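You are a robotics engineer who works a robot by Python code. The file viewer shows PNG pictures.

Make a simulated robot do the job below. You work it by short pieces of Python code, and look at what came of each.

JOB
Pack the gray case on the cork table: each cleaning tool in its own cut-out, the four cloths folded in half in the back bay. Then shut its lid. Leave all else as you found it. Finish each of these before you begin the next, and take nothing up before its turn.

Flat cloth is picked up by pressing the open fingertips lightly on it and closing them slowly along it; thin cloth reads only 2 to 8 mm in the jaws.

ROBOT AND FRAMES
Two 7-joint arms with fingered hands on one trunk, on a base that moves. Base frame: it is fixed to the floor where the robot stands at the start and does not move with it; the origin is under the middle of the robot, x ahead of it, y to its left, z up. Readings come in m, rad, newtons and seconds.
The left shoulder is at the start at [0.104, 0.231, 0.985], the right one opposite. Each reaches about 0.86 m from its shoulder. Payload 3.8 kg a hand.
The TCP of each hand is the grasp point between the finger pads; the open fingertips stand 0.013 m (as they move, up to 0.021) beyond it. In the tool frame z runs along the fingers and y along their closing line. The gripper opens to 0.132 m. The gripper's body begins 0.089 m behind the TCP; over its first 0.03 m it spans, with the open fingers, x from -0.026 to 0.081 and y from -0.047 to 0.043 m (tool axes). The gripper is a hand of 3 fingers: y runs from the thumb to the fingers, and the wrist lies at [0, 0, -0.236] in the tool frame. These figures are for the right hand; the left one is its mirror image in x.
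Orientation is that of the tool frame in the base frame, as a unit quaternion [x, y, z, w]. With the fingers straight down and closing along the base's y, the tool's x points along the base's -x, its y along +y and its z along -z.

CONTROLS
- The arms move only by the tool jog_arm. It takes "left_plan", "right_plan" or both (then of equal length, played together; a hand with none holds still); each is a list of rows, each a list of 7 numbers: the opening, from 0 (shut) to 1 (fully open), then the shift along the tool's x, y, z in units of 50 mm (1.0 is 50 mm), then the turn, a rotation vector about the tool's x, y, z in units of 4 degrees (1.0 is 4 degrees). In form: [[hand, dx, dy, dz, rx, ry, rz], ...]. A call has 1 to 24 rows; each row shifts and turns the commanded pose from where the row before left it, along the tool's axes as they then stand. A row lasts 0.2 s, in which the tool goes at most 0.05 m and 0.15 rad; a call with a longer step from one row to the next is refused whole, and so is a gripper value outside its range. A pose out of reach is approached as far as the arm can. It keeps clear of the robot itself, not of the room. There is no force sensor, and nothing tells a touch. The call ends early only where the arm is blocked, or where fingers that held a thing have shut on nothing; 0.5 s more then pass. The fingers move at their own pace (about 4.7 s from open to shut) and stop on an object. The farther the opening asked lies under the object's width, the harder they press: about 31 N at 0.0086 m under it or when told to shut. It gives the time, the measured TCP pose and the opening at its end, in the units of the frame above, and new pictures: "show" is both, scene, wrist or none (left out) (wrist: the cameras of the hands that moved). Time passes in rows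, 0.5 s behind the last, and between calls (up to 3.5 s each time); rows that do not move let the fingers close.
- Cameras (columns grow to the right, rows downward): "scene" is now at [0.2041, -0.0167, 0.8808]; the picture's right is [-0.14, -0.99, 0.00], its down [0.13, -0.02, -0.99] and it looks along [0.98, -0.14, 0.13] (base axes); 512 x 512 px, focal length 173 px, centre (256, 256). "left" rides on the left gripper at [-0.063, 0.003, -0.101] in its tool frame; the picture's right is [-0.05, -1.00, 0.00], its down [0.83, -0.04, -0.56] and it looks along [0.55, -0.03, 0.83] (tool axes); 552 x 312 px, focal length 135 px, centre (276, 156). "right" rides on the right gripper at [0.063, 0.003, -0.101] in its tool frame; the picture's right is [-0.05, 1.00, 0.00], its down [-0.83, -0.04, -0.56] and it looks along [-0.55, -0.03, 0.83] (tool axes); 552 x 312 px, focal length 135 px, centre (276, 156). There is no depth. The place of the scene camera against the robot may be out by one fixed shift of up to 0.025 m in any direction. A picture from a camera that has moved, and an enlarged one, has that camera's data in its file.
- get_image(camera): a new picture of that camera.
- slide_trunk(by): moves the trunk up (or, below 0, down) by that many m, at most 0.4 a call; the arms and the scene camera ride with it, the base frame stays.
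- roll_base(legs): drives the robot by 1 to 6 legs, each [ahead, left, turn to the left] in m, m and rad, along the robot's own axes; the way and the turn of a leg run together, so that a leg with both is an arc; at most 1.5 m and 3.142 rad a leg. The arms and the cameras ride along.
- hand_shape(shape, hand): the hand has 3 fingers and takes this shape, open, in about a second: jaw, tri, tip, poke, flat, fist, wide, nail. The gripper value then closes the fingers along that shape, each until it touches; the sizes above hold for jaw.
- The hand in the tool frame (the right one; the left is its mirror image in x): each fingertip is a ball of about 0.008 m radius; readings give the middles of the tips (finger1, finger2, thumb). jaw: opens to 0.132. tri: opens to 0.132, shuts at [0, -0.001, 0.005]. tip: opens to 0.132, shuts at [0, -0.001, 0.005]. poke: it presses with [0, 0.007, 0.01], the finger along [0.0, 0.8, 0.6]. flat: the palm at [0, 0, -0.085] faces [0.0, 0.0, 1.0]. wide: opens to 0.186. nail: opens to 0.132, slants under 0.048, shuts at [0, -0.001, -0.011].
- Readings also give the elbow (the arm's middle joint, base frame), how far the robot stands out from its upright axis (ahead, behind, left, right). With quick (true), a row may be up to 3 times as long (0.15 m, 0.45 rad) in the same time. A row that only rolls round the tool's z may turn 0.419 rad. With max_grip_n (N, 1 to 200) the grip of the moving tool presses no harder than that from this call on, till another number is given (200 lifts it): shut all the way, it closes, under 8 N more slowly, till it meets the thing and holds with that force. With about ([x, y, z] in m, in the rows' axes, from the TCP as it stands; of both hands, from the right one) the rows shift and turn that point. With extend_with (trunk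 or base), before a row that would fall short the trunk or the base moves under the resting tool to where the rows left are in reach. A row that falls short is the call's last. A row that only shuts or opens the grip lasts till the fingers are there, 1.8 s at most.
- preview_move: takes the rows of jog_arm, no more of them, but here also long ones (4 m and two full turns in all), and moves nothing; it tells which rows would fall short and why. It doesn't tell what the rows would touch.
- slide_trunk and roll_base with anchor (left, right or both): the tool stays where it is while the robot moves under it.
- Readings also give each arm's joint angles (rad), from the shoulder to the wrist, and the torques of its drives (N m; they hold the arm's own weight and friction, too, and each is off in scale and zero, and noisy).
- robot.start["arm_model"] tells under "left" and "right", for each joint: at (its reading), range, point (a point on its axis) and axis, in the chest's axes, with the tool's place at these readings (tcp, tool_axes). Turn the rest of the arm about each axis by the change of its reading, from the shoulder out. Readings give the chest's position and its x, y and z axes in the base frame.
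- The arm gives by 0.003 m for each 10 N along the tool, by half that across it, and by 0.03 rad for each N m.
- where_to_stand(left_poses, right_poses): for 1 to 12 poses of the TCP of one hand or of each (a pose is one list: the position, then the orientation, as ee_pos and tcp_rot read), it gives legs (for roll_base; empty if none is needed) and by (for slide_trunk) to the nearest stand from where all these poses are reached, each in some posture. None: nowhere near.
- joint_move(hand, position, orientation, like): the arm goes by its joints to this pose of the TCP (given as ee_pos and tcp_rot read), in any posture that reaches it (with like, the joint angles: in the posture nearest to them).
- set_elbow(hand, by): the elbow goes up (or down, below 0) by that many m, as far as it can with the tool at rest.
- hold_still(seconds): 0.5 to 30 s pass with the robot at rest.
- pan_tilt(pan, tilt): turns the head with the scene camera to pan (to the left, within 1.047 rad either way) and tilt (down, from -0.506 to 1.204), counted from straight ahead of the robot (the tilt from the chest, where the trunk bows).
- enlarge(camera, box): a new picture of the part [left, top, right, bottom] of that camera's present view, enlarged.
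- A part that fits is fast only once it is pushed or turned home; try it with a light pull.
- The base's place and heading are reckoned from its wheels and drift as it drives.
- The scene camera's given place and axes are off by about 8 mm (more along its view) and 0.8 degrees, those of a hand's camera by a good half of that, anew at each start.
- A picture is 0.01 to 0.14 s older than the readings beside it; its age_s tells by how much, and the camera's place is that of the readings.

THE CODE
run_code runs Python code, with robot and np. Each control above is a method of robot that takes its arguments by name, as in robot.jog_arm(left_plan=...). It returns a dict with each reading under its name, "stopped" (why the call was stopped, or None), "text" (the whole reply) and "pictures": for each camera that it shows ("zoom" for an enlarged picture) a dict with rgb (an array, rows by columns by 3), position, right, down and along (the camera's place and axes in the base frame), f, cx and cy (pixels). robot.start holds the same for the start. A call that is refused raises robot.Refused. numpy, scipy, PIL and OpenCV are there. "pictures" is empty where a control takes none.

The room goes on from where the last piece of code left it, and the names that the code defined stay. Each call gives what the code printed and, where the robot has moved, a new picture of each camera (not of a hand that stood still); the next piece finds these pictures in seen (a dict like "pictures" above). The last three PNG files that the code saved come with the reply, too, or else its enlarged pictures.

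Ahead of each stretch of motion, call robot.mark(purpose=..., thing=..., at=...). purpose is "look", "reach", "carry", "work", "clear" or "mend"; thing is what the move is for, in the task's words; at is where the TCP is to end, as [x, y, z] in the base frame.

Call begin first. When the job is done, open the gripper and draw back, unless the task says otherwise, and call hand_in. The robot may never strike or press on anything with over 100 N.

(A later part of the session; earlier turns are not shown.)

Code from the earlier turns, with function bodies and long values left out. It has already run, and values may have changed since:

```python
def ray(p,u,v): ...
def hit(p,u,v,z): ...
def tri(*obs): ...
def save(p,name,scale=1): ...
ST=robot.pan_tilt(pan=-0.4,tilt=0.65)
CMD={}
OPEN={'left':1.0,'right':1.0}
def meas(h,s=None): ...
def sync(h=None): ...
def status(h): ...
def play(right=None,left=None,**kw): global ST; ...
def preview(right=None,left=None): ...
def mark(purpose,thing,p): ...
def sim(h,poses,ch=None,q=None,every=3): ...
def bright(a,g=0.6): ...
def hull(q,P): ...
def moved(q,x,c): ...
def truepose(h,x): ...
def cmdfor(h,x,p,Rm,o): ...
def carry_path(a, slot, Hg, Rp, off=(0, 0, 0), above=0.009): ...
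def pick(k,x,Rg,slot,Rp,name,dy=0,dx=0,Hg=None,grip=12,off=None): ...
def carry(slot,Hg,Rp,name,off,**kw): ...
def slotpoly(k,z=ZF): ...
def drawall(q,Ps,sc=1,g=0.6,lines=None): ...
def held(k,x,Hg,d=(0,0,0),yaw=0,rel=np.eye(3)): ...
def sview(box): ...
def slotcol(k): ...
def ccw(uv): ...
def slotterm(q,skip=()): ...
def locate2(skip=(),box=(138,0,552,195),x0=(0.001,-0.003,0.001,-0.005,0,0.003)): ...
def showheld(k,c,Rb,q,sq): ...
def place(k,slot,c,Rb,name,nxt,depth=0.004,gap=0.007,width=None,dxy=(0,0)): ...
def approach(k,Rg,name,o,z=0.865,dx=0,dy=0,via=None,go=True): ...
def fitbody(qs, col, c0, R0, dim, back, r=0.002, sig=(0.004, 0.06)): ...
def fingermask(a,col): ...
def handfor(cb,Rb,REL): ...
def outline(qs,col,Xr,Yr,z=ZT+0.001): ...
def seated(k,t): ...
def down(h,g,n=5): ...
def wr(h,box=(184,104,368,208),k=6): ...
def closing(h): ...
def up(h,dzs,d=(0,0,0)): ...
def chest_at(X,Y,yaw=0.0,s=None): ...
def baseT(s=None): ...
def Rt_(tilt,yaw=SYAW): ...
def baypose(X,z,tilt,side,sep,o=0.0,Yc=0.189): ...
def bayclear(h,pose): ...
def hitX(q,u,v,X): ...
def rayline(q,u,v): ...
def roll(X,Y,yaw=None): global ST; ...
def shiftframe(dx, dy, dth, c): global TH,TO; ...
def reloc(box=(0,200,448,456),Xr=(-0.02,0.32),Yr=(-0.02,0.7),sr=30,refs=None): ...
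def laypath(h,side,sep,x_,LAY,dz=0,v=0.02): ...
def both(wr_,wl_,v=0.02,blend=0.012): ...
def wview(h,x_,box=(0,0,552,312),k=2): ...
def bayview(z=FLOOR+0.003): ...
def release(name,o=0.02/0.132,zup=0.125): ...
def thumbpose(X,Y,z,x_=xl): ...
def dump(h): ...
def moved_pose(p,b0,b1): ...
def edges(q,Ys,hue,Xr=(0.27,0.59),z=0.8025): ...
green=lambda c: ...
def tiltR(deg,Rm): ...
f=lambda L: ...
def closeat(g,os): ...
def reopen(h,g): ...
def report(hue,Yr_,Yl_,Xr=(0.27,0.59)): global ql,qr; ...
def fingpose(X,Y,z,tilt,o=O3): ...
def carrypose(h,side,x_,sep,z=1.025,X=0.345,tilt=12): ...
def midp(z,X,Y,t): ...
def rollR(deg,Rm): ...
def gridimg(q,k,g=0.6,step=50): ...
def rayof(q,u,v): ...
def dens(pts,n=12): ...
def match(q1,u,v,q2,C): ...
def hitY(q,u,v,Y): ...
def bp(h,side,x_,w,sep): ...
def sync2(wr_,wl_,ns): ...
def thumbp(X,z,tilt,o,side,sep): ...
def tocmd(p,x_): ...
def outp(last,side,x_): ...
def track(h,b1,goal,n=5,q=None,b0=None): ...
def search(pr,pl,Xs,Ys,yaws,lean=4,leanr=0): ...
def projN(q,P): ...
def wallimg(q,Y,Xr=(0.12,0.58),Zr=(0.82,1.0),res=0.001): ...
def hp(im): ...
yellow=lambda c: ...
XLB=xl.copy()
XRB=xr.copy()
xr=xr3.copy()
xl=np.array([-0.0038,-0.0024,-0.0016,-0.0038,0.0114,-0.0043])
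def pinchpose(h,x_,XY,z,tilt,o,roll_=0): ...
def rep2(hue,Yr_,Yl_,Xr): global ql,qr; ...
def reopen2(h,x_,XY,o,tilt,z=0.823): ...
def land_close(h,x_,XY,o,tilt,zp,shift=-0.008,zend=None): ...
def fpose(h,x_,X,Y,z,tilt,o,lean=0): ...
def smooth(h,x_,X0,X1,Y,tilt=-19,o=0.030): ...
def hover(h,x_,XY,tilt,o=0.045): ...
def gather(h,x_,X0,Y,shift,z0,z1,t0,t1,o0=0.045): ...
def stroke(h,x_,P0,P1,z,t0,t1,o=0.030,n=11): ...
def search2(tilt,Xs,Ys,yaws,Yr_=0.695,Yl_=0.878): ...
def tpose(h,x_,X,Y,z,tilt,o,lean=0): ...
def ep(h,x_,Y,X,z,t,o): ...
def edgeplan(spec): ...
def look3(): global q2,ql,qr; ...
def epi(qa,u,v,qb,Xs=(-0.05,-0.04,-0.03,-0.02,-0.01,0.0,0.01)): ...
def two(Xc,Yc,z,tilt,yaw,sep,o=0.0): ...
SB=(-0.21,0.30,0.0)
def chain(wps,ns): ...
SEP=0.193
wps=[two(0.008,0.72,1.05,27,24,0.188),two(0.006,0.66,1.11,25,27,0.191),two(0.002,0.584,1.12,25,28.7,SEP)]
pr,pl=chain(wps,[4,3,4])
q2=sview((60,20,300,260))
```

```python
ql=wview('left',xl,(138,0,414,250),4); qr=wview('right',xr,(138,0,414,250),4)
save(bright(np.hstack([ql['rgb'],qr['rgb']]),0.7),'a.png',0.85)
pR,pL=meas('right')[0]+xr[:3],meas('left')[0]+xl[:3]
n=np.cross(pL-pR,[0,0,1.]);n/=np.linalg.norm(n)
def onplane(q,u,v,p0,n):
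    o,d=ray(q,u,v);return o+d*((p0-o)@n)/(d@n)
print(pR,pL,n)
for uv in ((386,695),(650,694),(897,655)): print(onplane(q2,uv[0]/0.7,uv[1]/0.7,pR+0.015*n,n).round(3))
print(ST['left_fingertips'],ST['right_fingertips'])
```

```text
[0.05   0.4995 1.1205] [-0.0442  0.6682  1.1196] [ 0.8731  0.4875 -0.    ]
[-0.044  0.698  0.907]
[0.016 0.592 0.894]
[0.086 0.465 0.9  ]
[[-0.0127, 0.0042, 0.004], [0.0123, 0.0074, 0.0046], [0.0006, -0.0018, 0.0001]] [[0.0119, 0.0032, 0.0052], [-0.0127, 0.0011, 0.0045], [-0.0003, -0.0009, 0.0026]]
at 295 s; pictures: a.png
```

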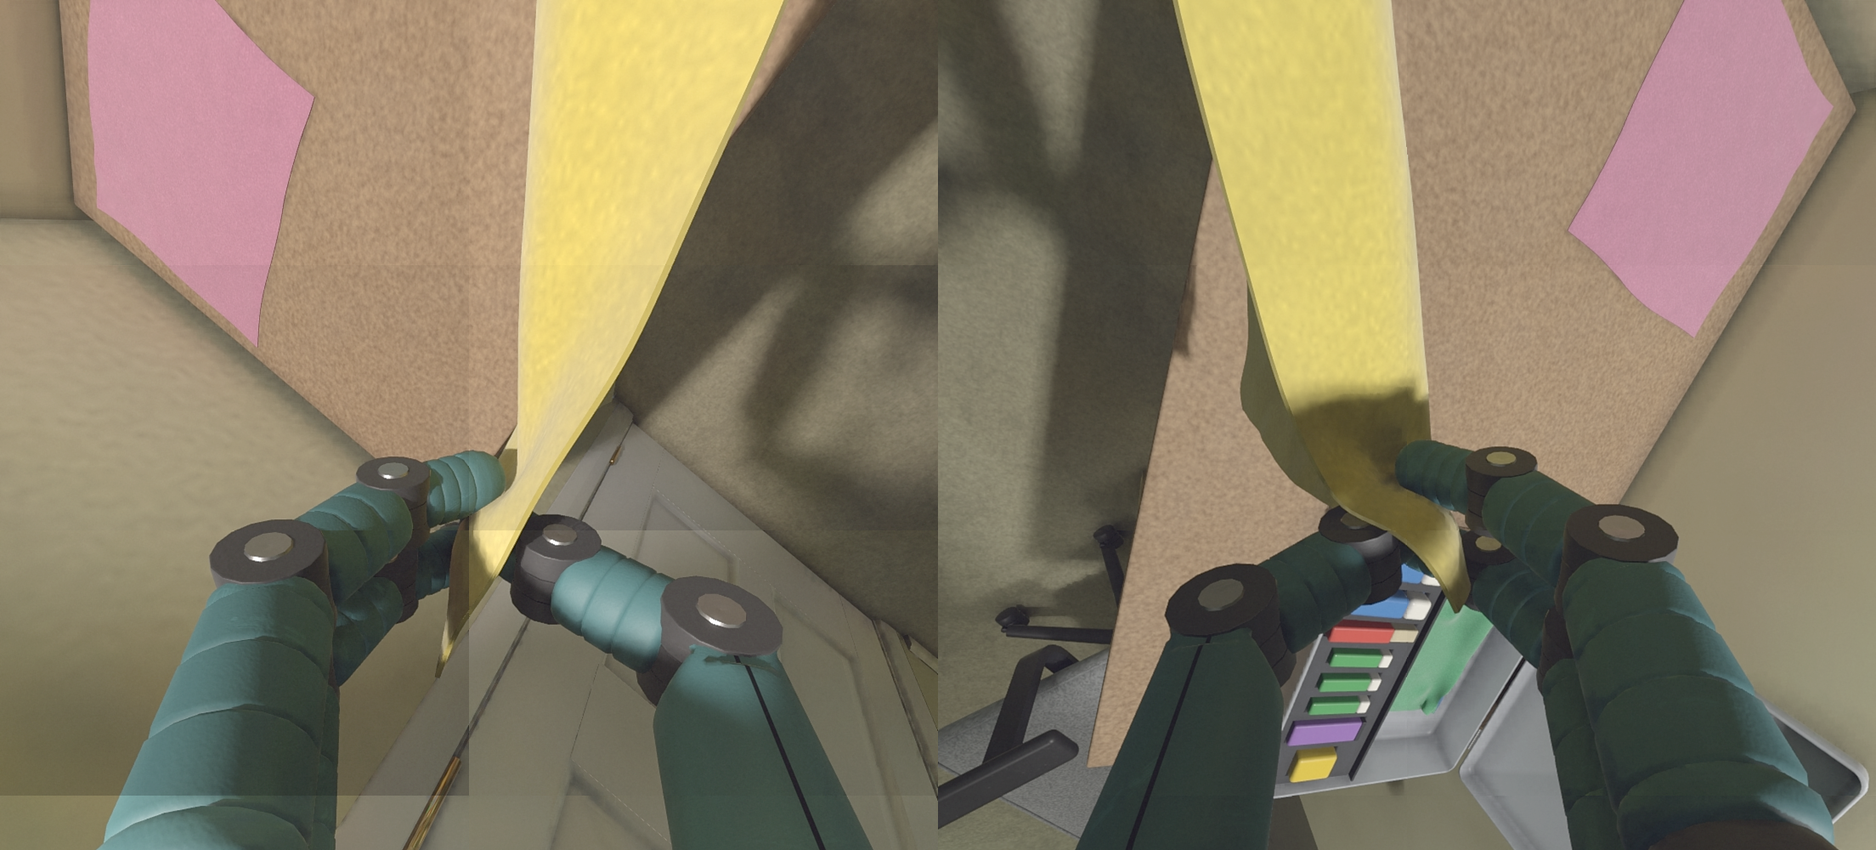

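```python
XRS,XLS=xr.copy(),xl.copy()
roll(*SB)
q=reloc()
xr=XRB.copy();xl=XLB.copy()
status('right');status('left')
q2=sview((40,0,380,300));save(bright(q2['rgb'],0.8),'c.png',0.6)
ql=wview('left',xl); qr=wview('right',xr)
save(bright(np.vstack([ql['rgb'],qr['rgb']]),0.7),'a.png')
```

```text
t 297.7 None base [-0.2108  0.3016  0.0098] [0.64, 0.28, 0.3, 0.49]
reloc n 390 inl 348 med 0.46 [ -3.7  -5.7  -0.    0.2  -0.3 -12.7]
reloc n 404 inl 365 med 0.45 [-0.   0.  -0.   0.2 -0.3 -0. ]
base [-0.214   0.2985 -0.0029]
right T [0.3851 0.0897 1.117 ] err mm [ 1.5 -0.7 -2.5] ang 0.005 open 0.0 q [1.908, 1.11, -1.318, 1.55, 1.543, -1.438, 0.902] elb [ 0.08  -0.117  1.284]
left T [0.3936 0.2764 1.1215] err mm [-0.1 -0.5 -0.4] ang 0.007 open 0.0022 q [2.276, 0.541, -1.745, 1.187, 1.81, -1.236, 1.077] elb [0.111 0.516 1.348]
at 299 s; pictures: scene, right, left, c.png, a.png
```

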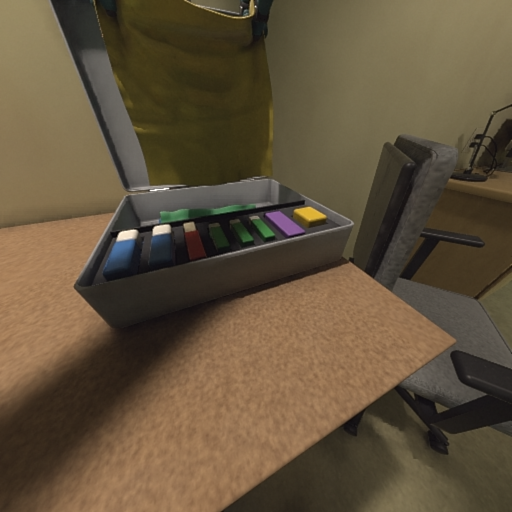

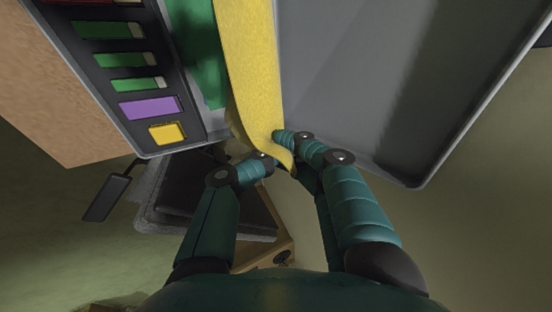

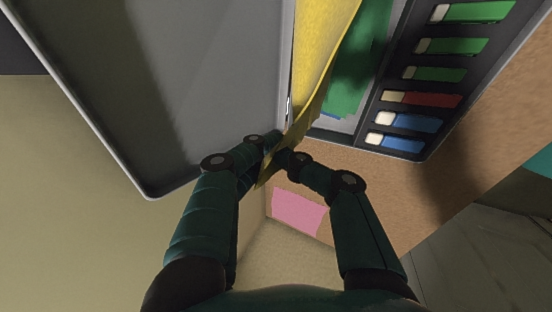

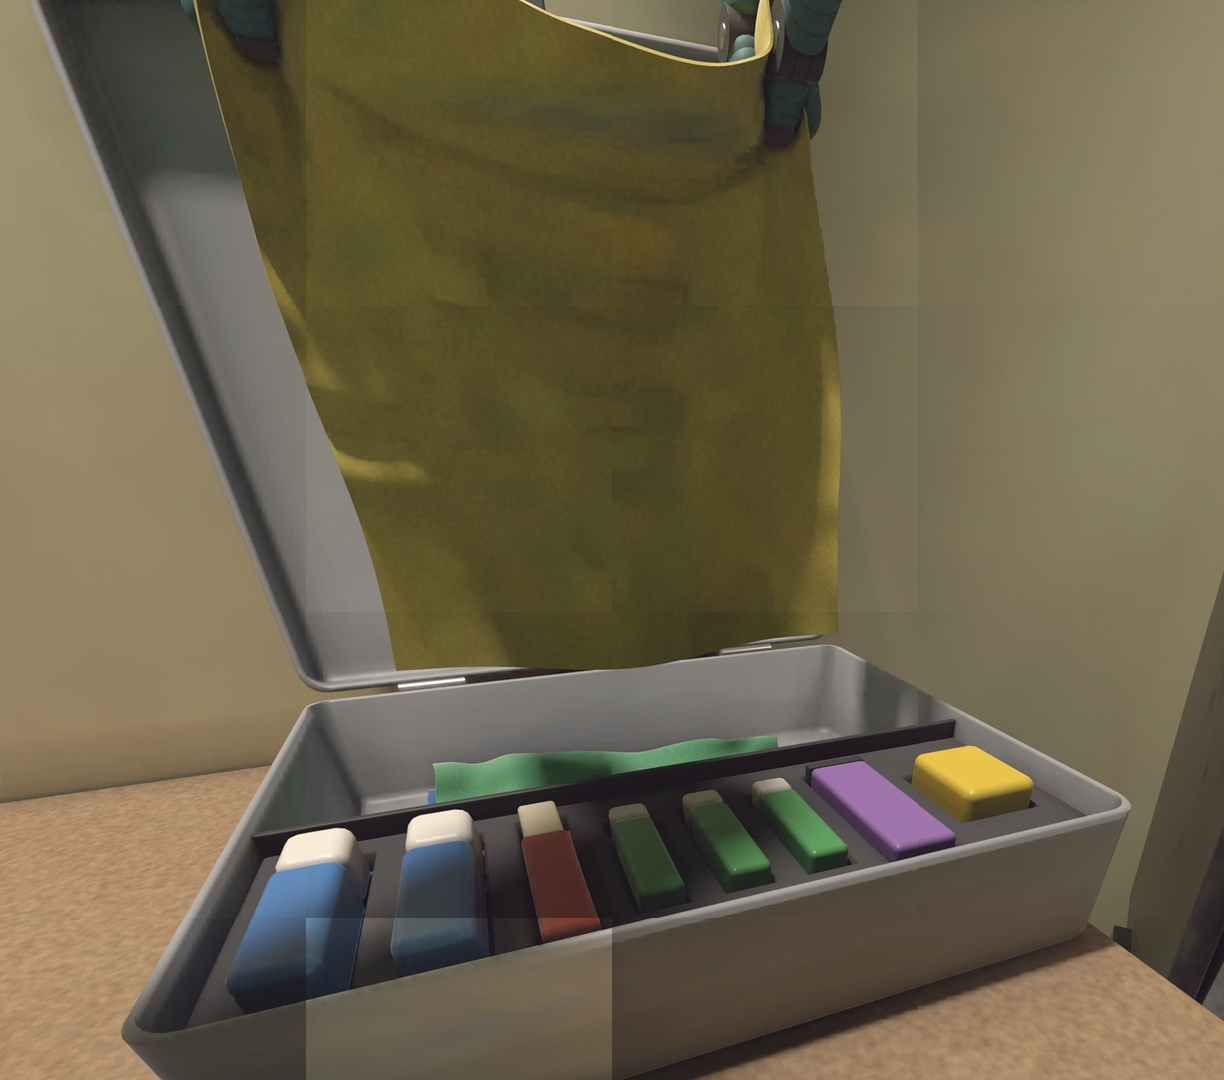

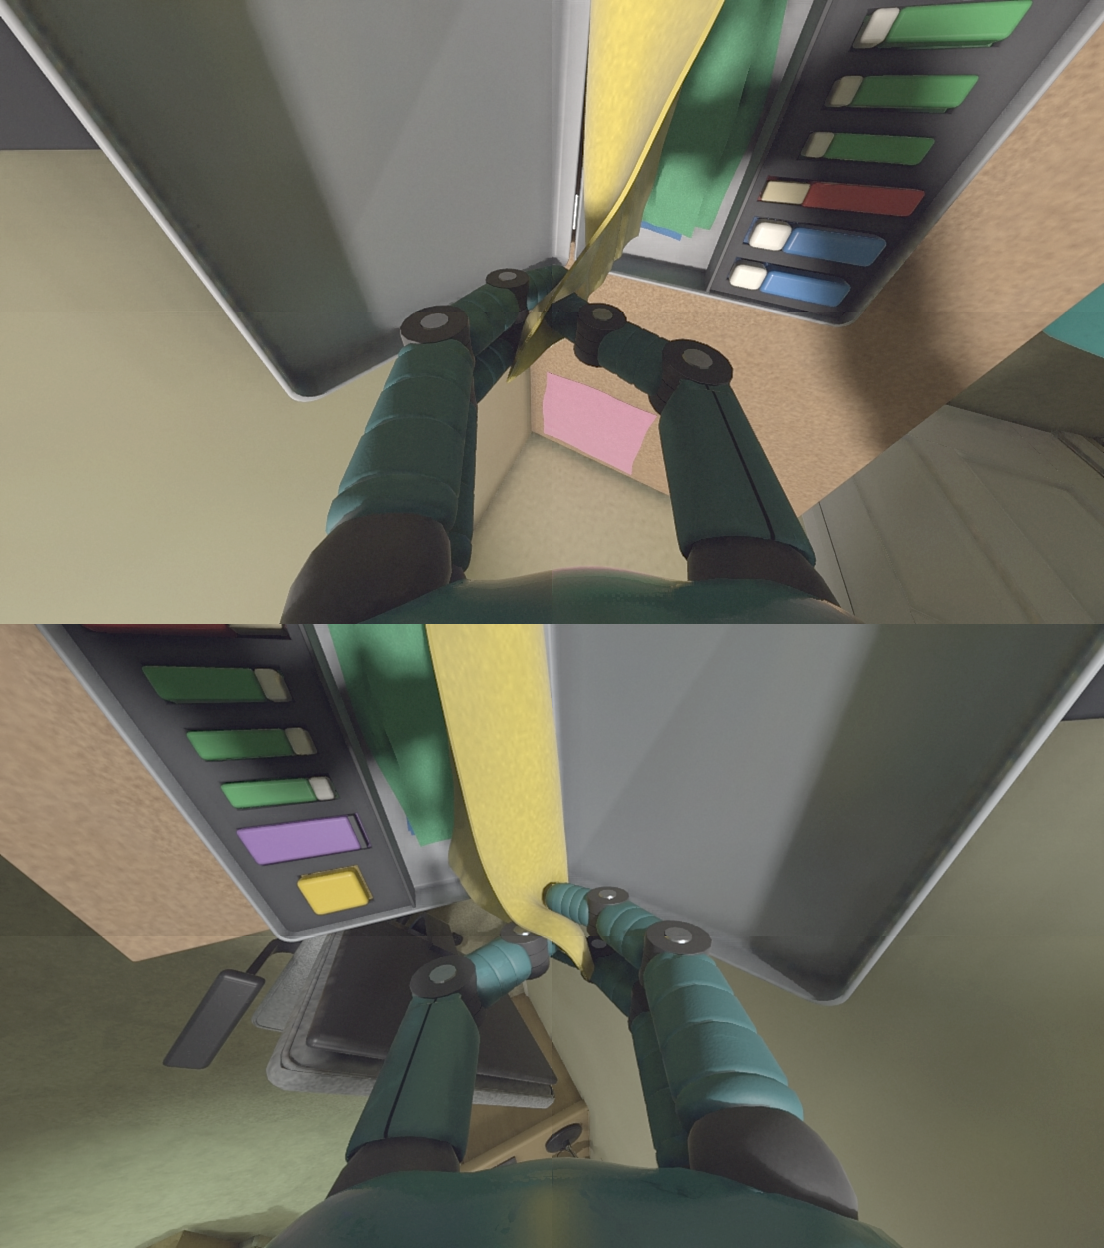

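```python
def bay2(X,z,tilt,sep,o=0.0,dXr=0.0,dzr=0.0,Yc=0.189):
    r=baypose(X+dXr,z+dzr+0.0025,tilt,-1,sep,o,Yc);l=baypose(X,z,tilt,1,sep,o,Yc)
    return tocmd(r,xr),tocmd(l,xl)
print('corners',tri((q2,837/0.6,633/0.6),(qr,449,857-624)),tri((q2,397/0.6,669/0.6),(ql,640,237)))
print([hitX(q2,u/0.6,v/0.6,0.40).round(3) for u,v in ((397,669),(610,668),(837,633))])
SEP=0.183
wps=[bay2(0.398,1.112,25,0.186),bay2(0.418,1.085,25,SEP),bay2(0.430,1.06,25,SEP)]
pr,pl=chain(wps,[1,2,3])
mark('carry','yellow cloth',[0.43,0.189,1.06])
play(right=pr,left=pl)
def look4(box=(100,90,300,240),s=1):
    global q2,ql,qr
    q2=sview(box);save(bright(q2['rgb'],0.7),'c.png',s)
    ql=wview('left',xl,(138,0,414,234),4); qr=wview('right',xr,(138,0,414,234),4)
    save(bright(np.hstack([ql['rgb'],qr['rgb']]),0.7),'a.png',0.85)
look4()
```

```text
corners (array([0.3569, 0.0664, 0.9116]), [0.004069787519159915, 0.004069787519159915]) (array([0.3891, 0.3032, 0.9103]), [0.0003954016227899911, 0.0003954016227899122])
[array([0.4  , 0.304, 0.908]), array([0.4  , 0.192, 0.896]), array([0.4  , 0.039, 0.901])]
t 301.4
right T [0.4278 0.1002 1.0553] err mm [ 1.5 -1.  -3.6] ang 0.004 open 0.0 q [1.813, 0.988, -1.346, 1.405, 1.457, -1.333, 0.86] elb [ 0.105 -0.092  1.251]
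left T [0.4346 0.2781 1.0603] err mm [ 0.7  0.3 -1.6] ang 0.008 open 0.0022 q [2.145, 0.447, -1.759, 1.023, 1.747, -1.171, 1.016] elb [0.131 0.496 1.301]
at 303 s; pictures: scene, right, left, c.png, a.png
```

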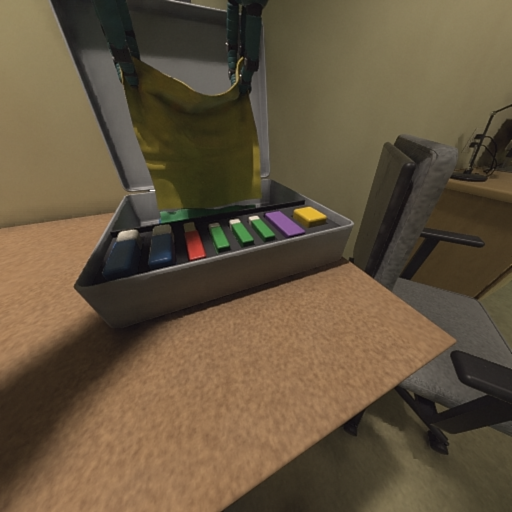

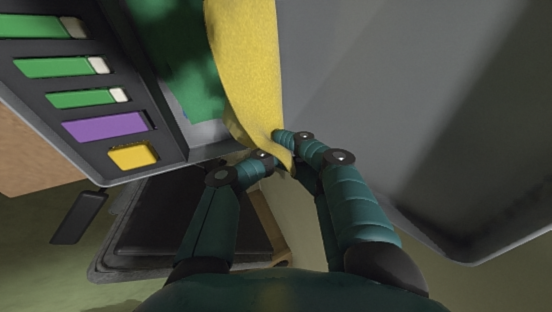

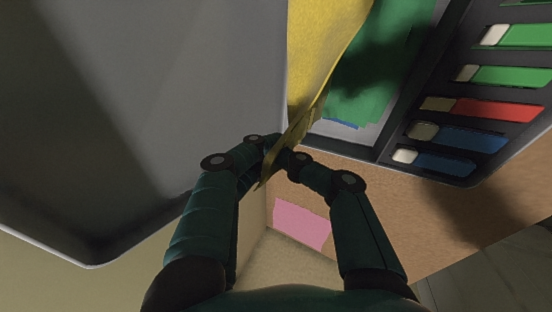

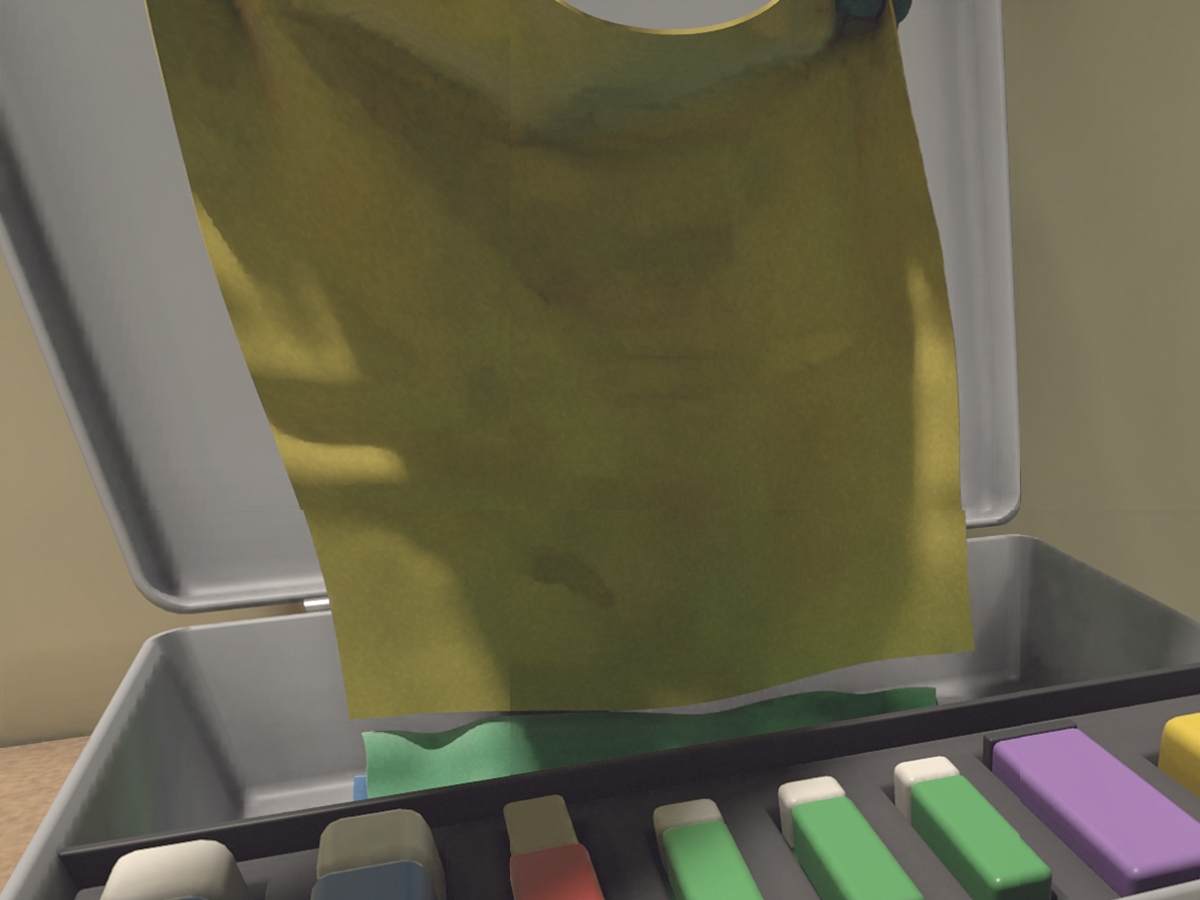

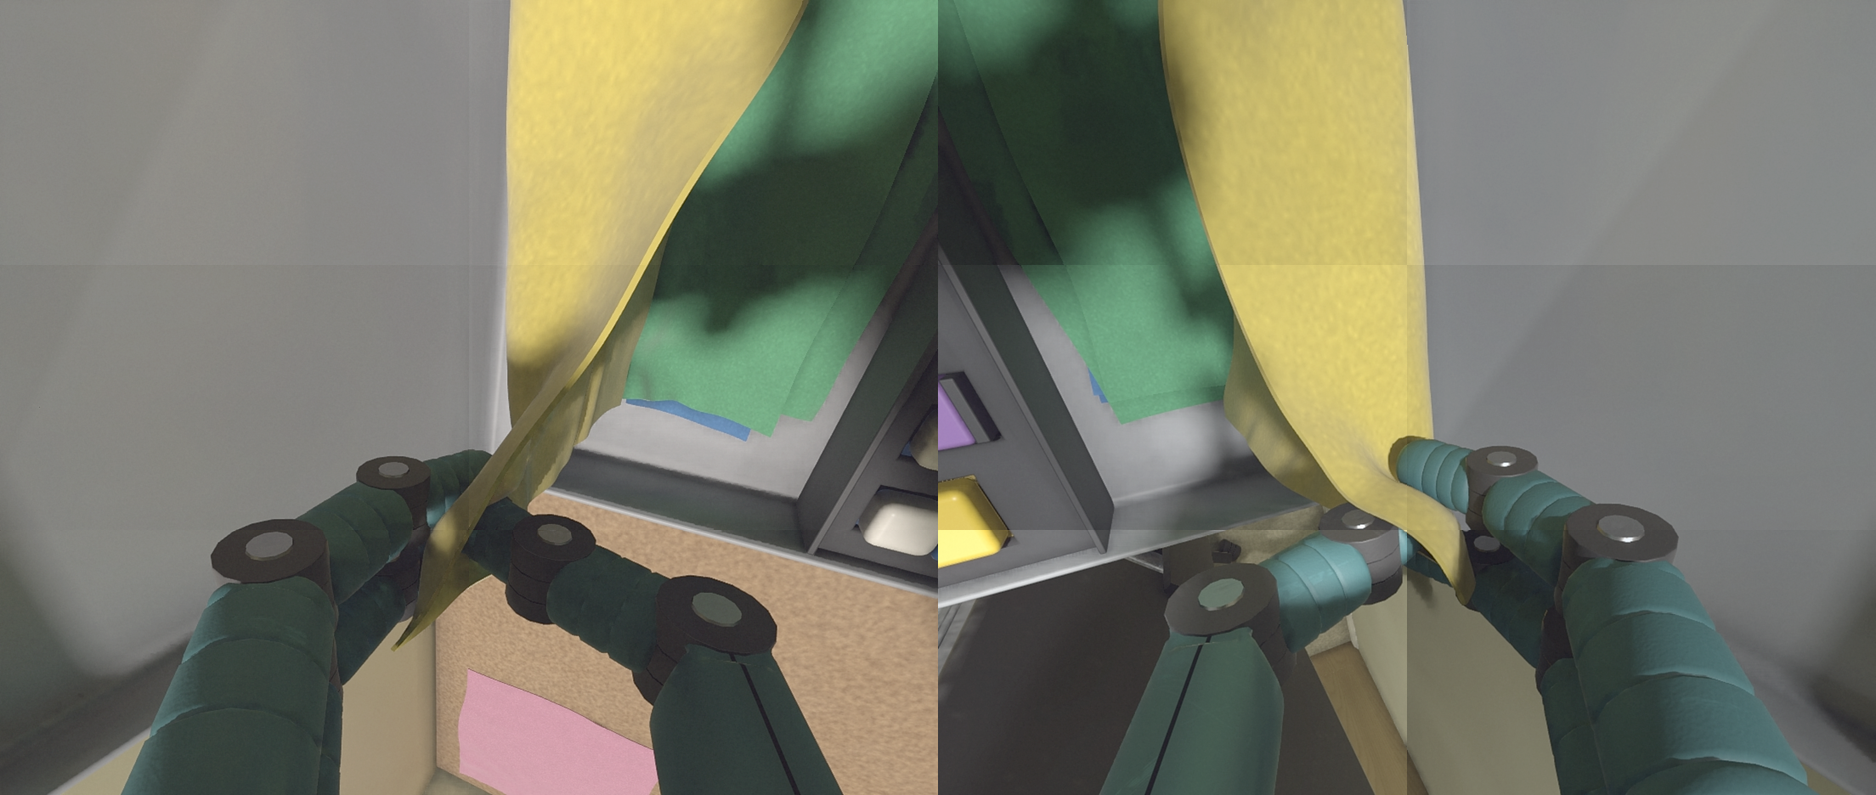

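```python
k=0.85
print(tri((q2,974,649),(qr,(1224-938)/k,402/k)),tri((q2,350,718),(ql,622/k,405/k)))
for X in (0.43,0.45): print([hitX(q2,u,v,X).round(3) for u,v in ((420,716),(520,711),(620,709),(700,703),(800,677),(880,659))])
print([hitX(q2,u,v,0.435).round(3) for u,v in ((365,732),(430,735),(520,714),(680,714),(800,692),(935,688))])
# silhouette of the sheet's back side seen from both wrists
print([hit(ql,507/k,v/k,z).round(3) for v in (10,200,330) for z in (0.85,0.95)],[hit(qr,(u-938)/k,v/k,z).round(3) for u,v in ((1405,10),(1420,200),(1430,400)) for z in (0.85,0.95)])
for X,z,t in ((0.45,1.05,25),(0.465,1.05,25),(0.417,0.84,15),(0.417,0.84,25),(0.32,0.93,25)):
    print(X,z,t,bayclear('right',baypose(X,z,t,-1,SEP)))
```

```text
(array([0.3946, 0.0726, 0.8517]), [0.004921048101495661, 0.004921048101495642]) (array([0.4278, 0.3083, 0.8495]), [0.0002957747503213738, 0.00029577475032122703])
[array([0.43 , 0.285, 0.846]), array([0.43 , 0.249, 0.842]), array([0.43 , 0.211, 0.836]), array([0.43 , 0.178, 0.834]), array([0.43 , 0.134, 0.838]), array([0.43 , 0.097, 0.841])]
[array([0.45 , 0.287, 0.838]), array([0.45 , 0.249, 0.834]), array([0.45 , 0.209, 0.829]), array([0.45 , 0.175, 0.826]), array([0.45 , 0.128, 0.83 ]), array([0.45 , 0.089, 0.833])]
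[array([0.435, 0.306, 0.841]), array([0.435, 0.284, 0.836]), array([0.435, 0.25 , 0.839]), array([0.435, 0.186, 0.828]), array([0.435, 0.133, 0.829]), array([0.435, 0.068, 0.821])]
[array([0.523, 0.129, 0.85 ]), array([0.481, 0.157, 0.95 ]), array([0.516, 0.204, 0.85 ]), array([0.476, 0.208, 0.95 ]), array([0.51 , 0.273, 0.85 ]), array([0.472, 0.254, 0.95 ])] [array([0.535, 0.248, 0.85 ]), array([0.487, 0.22 , 0.95 ]), array([0.538, 0.17 , 0.85 ]), array([0.489, 0.168, 0.95 ]), array([0.538, 0.048, 0.85 ]), array([0.489, 0.086, 0.95 ])]
0.45 1.05 25 {'foam': 0.195, 'back': 0.155, 'left': 0.301, 'right': 0.18, 'floor': 0.226, 'lid': 0.043}
0.465 1.05 25 {'foam': 0.202, 'back': 0.154, 'left': 0.301, 'right': 0.18, 'floor': 0.226, 'lid': 0.029}
0.417 0.84 15 {'foam': 0.045, 'back': 0.006, 'left': 0.197, 'right': 0.062, 'floor': 0.017, 'lid': 0.02}
0.417 0.84 25 {'foam': 0.042, 'back': 0.016, 'left': 0.195, 'right': 0.063, 'floor': 0.016, 'lid': 0.029}
0.32 0.93 25 {'foam': 0.038, 'back': 0.135, 'left': 0.238, 'right': 0.082, 'floor': 0.106, 'lid': 0.143}
at 303 s; pictures: none, as the robot has not moved
```

```python
wps=[bay2(0.438,1.054,25,SEP,dXr=0.006),bay2(0.440,1.047,25,SEP,dXr=0.010,dzr=-0.003),bay2(0.428,1.040,25,SEP,dXr=0.008,dzr=-0.006),bay2(0.408,1.027,25,SEP,dXr=0.005,dzr=-0.008),bay2(0.385,1.004,24,SEP,dXr=0.002,dzr=-0.009),bay2(0.36,0.977,23,SEP,dzr=-0.009)]
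pr,pl=chain(wps,[1,2,2,2,2,3])
mark('work','yellow cloth',[0.36,0.189,0.977])
play(right=pr,left=pl);look4()
```

```text
t 305.5
right T [0.3573 0.1002 0.9633] err mm [ 1.  -1.1 -3.6] ang 0.003 open 0.0 q [1.67, 1.098, -1.405, 1.759, 1.328, -1.236, 1.112] elb [ 0.085 -0.132  1.221]
left T [0.364  0.2777 0.9771] err mm [ 0.  -0.1 -1.8] ang 0.008 open 0.0022 q [2.138, 0.513, -1.873, 1.426, 1.634, -1.025, 1.363] elb [0.132 0.52  1.301]
at 306 s; pictures: scene, right, left, c.png, a.png
```

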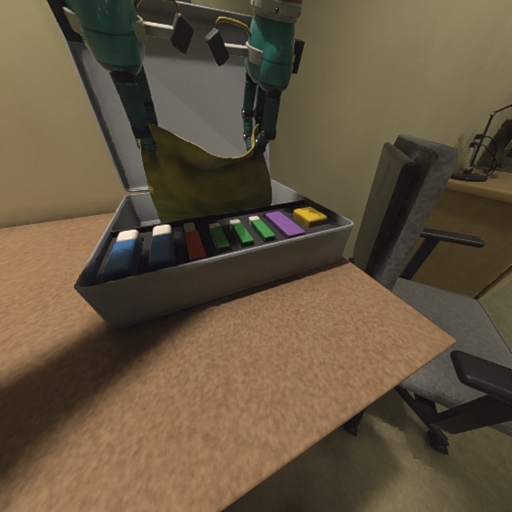

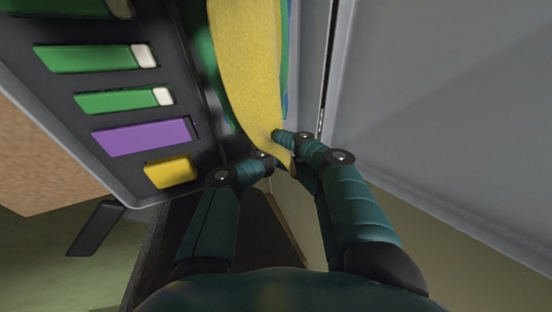

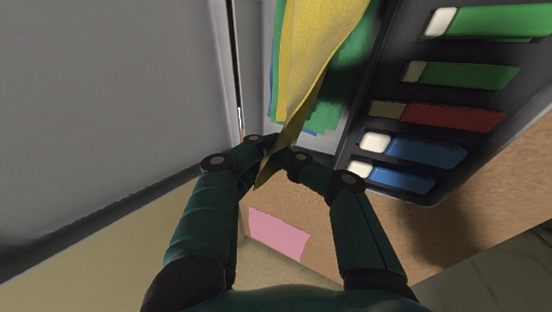

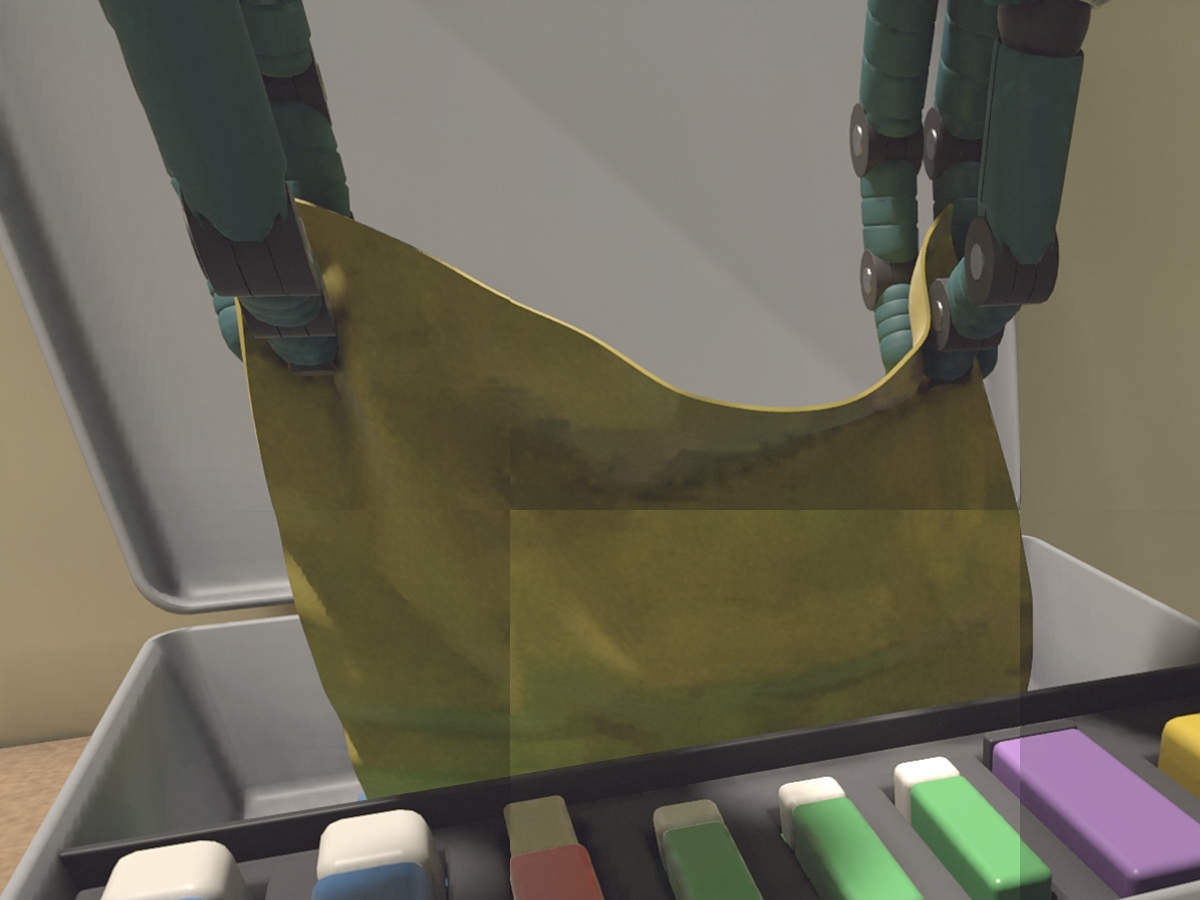

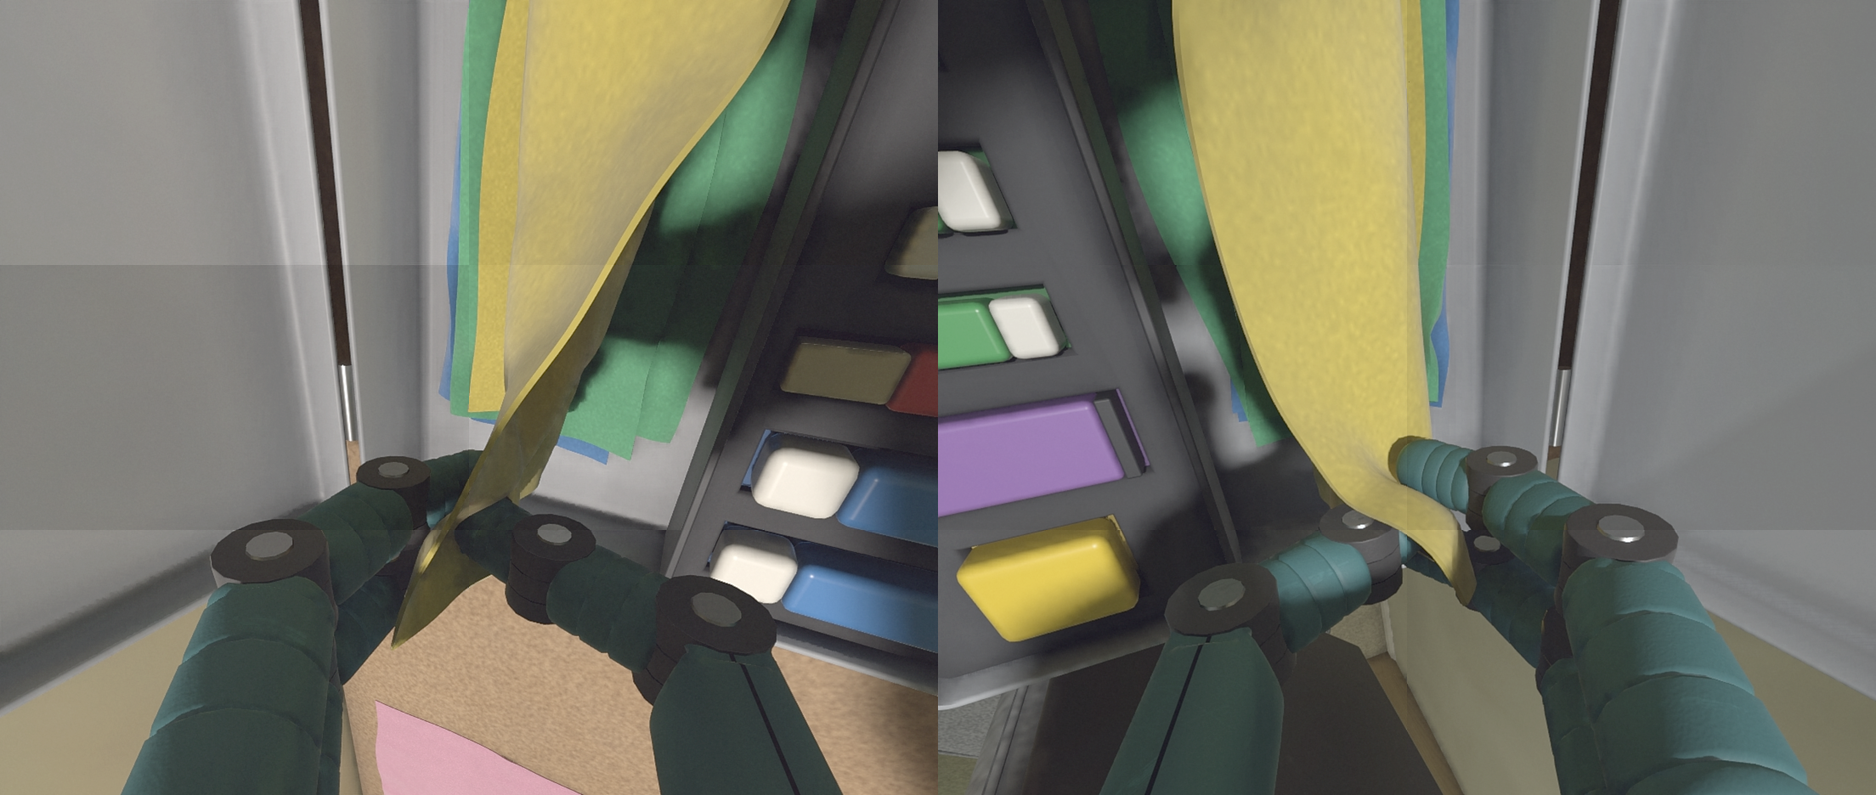

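```python
k=0.85
for z in (0.825,0.84):
    print(z,'L',[hit(ql,u/k,v/k,z).round(3) for u,v in ((468,411),(476,300),(482,150),(506,5))],'R',[hit(qr,(u-938)/k,v/k,z).round(3) for u,v in ((1421,5),(1425,150),(1419,260))])
print('green back',[hit(ql,u/k,v/k,0.83).round(3) for u,v in ((451,413),(470,5))],[hit(qr,(u-938)/k,v/k,0.82).round(3) for u,v in ((1447,5),(1438,400))])
a_,b_,im=bayview(0.825);save(im,'a.png')
```

```text
0.825 L [array([0.432, 0.308, 0.825]), array([0.43 , 0.248, 0.825]), array([0.431, 0.188, 0.825]), array([0.423, 0.144, 0.825])] R [array([0.435, 0.231, 0.825]), array([0.434, 0.187, 0.825]), array([0.428, 0.145, 0.825])]
0.84 L [array([0.426, 0.302, 0.84 ]), array([0.424, 0.246, 0.84 ]), array([0.424, 0.189, 0.84 ]), array([0.417, 0.148, 0.84 ])] R [array([0.428, 0.227, 0.84 ]), array([0.427, 0.185, 0.84 ]), array([0.421, 0.146, 0.84 ])]
green back [array([0.441, 0.309, 0.83 ]), array([0.436, 0.144, 0.83 ])] [array([0.449, 0.233, 0.82 ]), array([0.437, 0.072, 0.82 ])]
at 306 s; pictures: a.png
```

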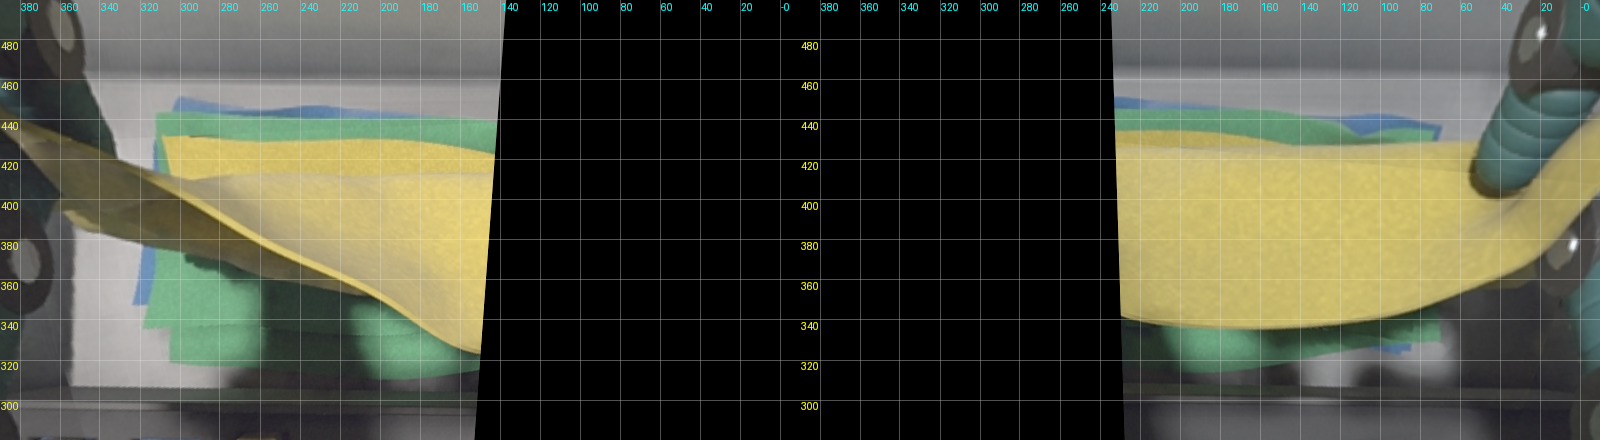

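```python
wps=[bay2(0.335,0.950,22,SEP,dzr=-0.010),bay2(0.315,0.928,20,SEP,dzr=-0.011),bay2(0.311,0.916,19,SEP,dzr=-0.011)]
print([bayclear('right',baypose(0.311,0.905,19,-1,SEP))])
pr,pl=chain(wps,[3,2,2])
mark('work','yellow cloth',[0.311,0.189,0.916])
play(right=pr,left=pl);look4()
a_,b_,im=bayview(0.825);save(im,'b.png')
```

```text
[{'foam': 0.013, 'back': 0.13, 'left': 0.226, 'right': 0.07, 'floor': 0.081, 'lid': 0.141}]
t 307.8
right T [0.3075 0.1003 0.9011] err mm [ 0.2 -1.  -2.8] ang 0.004 open 0.0 q [1.581, 1.114, -1.463, 1.887, 1.267, -1.194, 1.223] elb [ 0.078 -0.143  1.199]
left T [0.3151 0.2777 0.9162] err mm [ 0.1 -0.1 -1.7] ang 0.008 open 0.0022 q [2.073, 0.497, -1.901, 1.559, 1.56, -0.988, 1.513] elb [0.139 0.521 1.28 ]
at 308 s; pictures: scene, right, left, c.png, a.png, b.png
```

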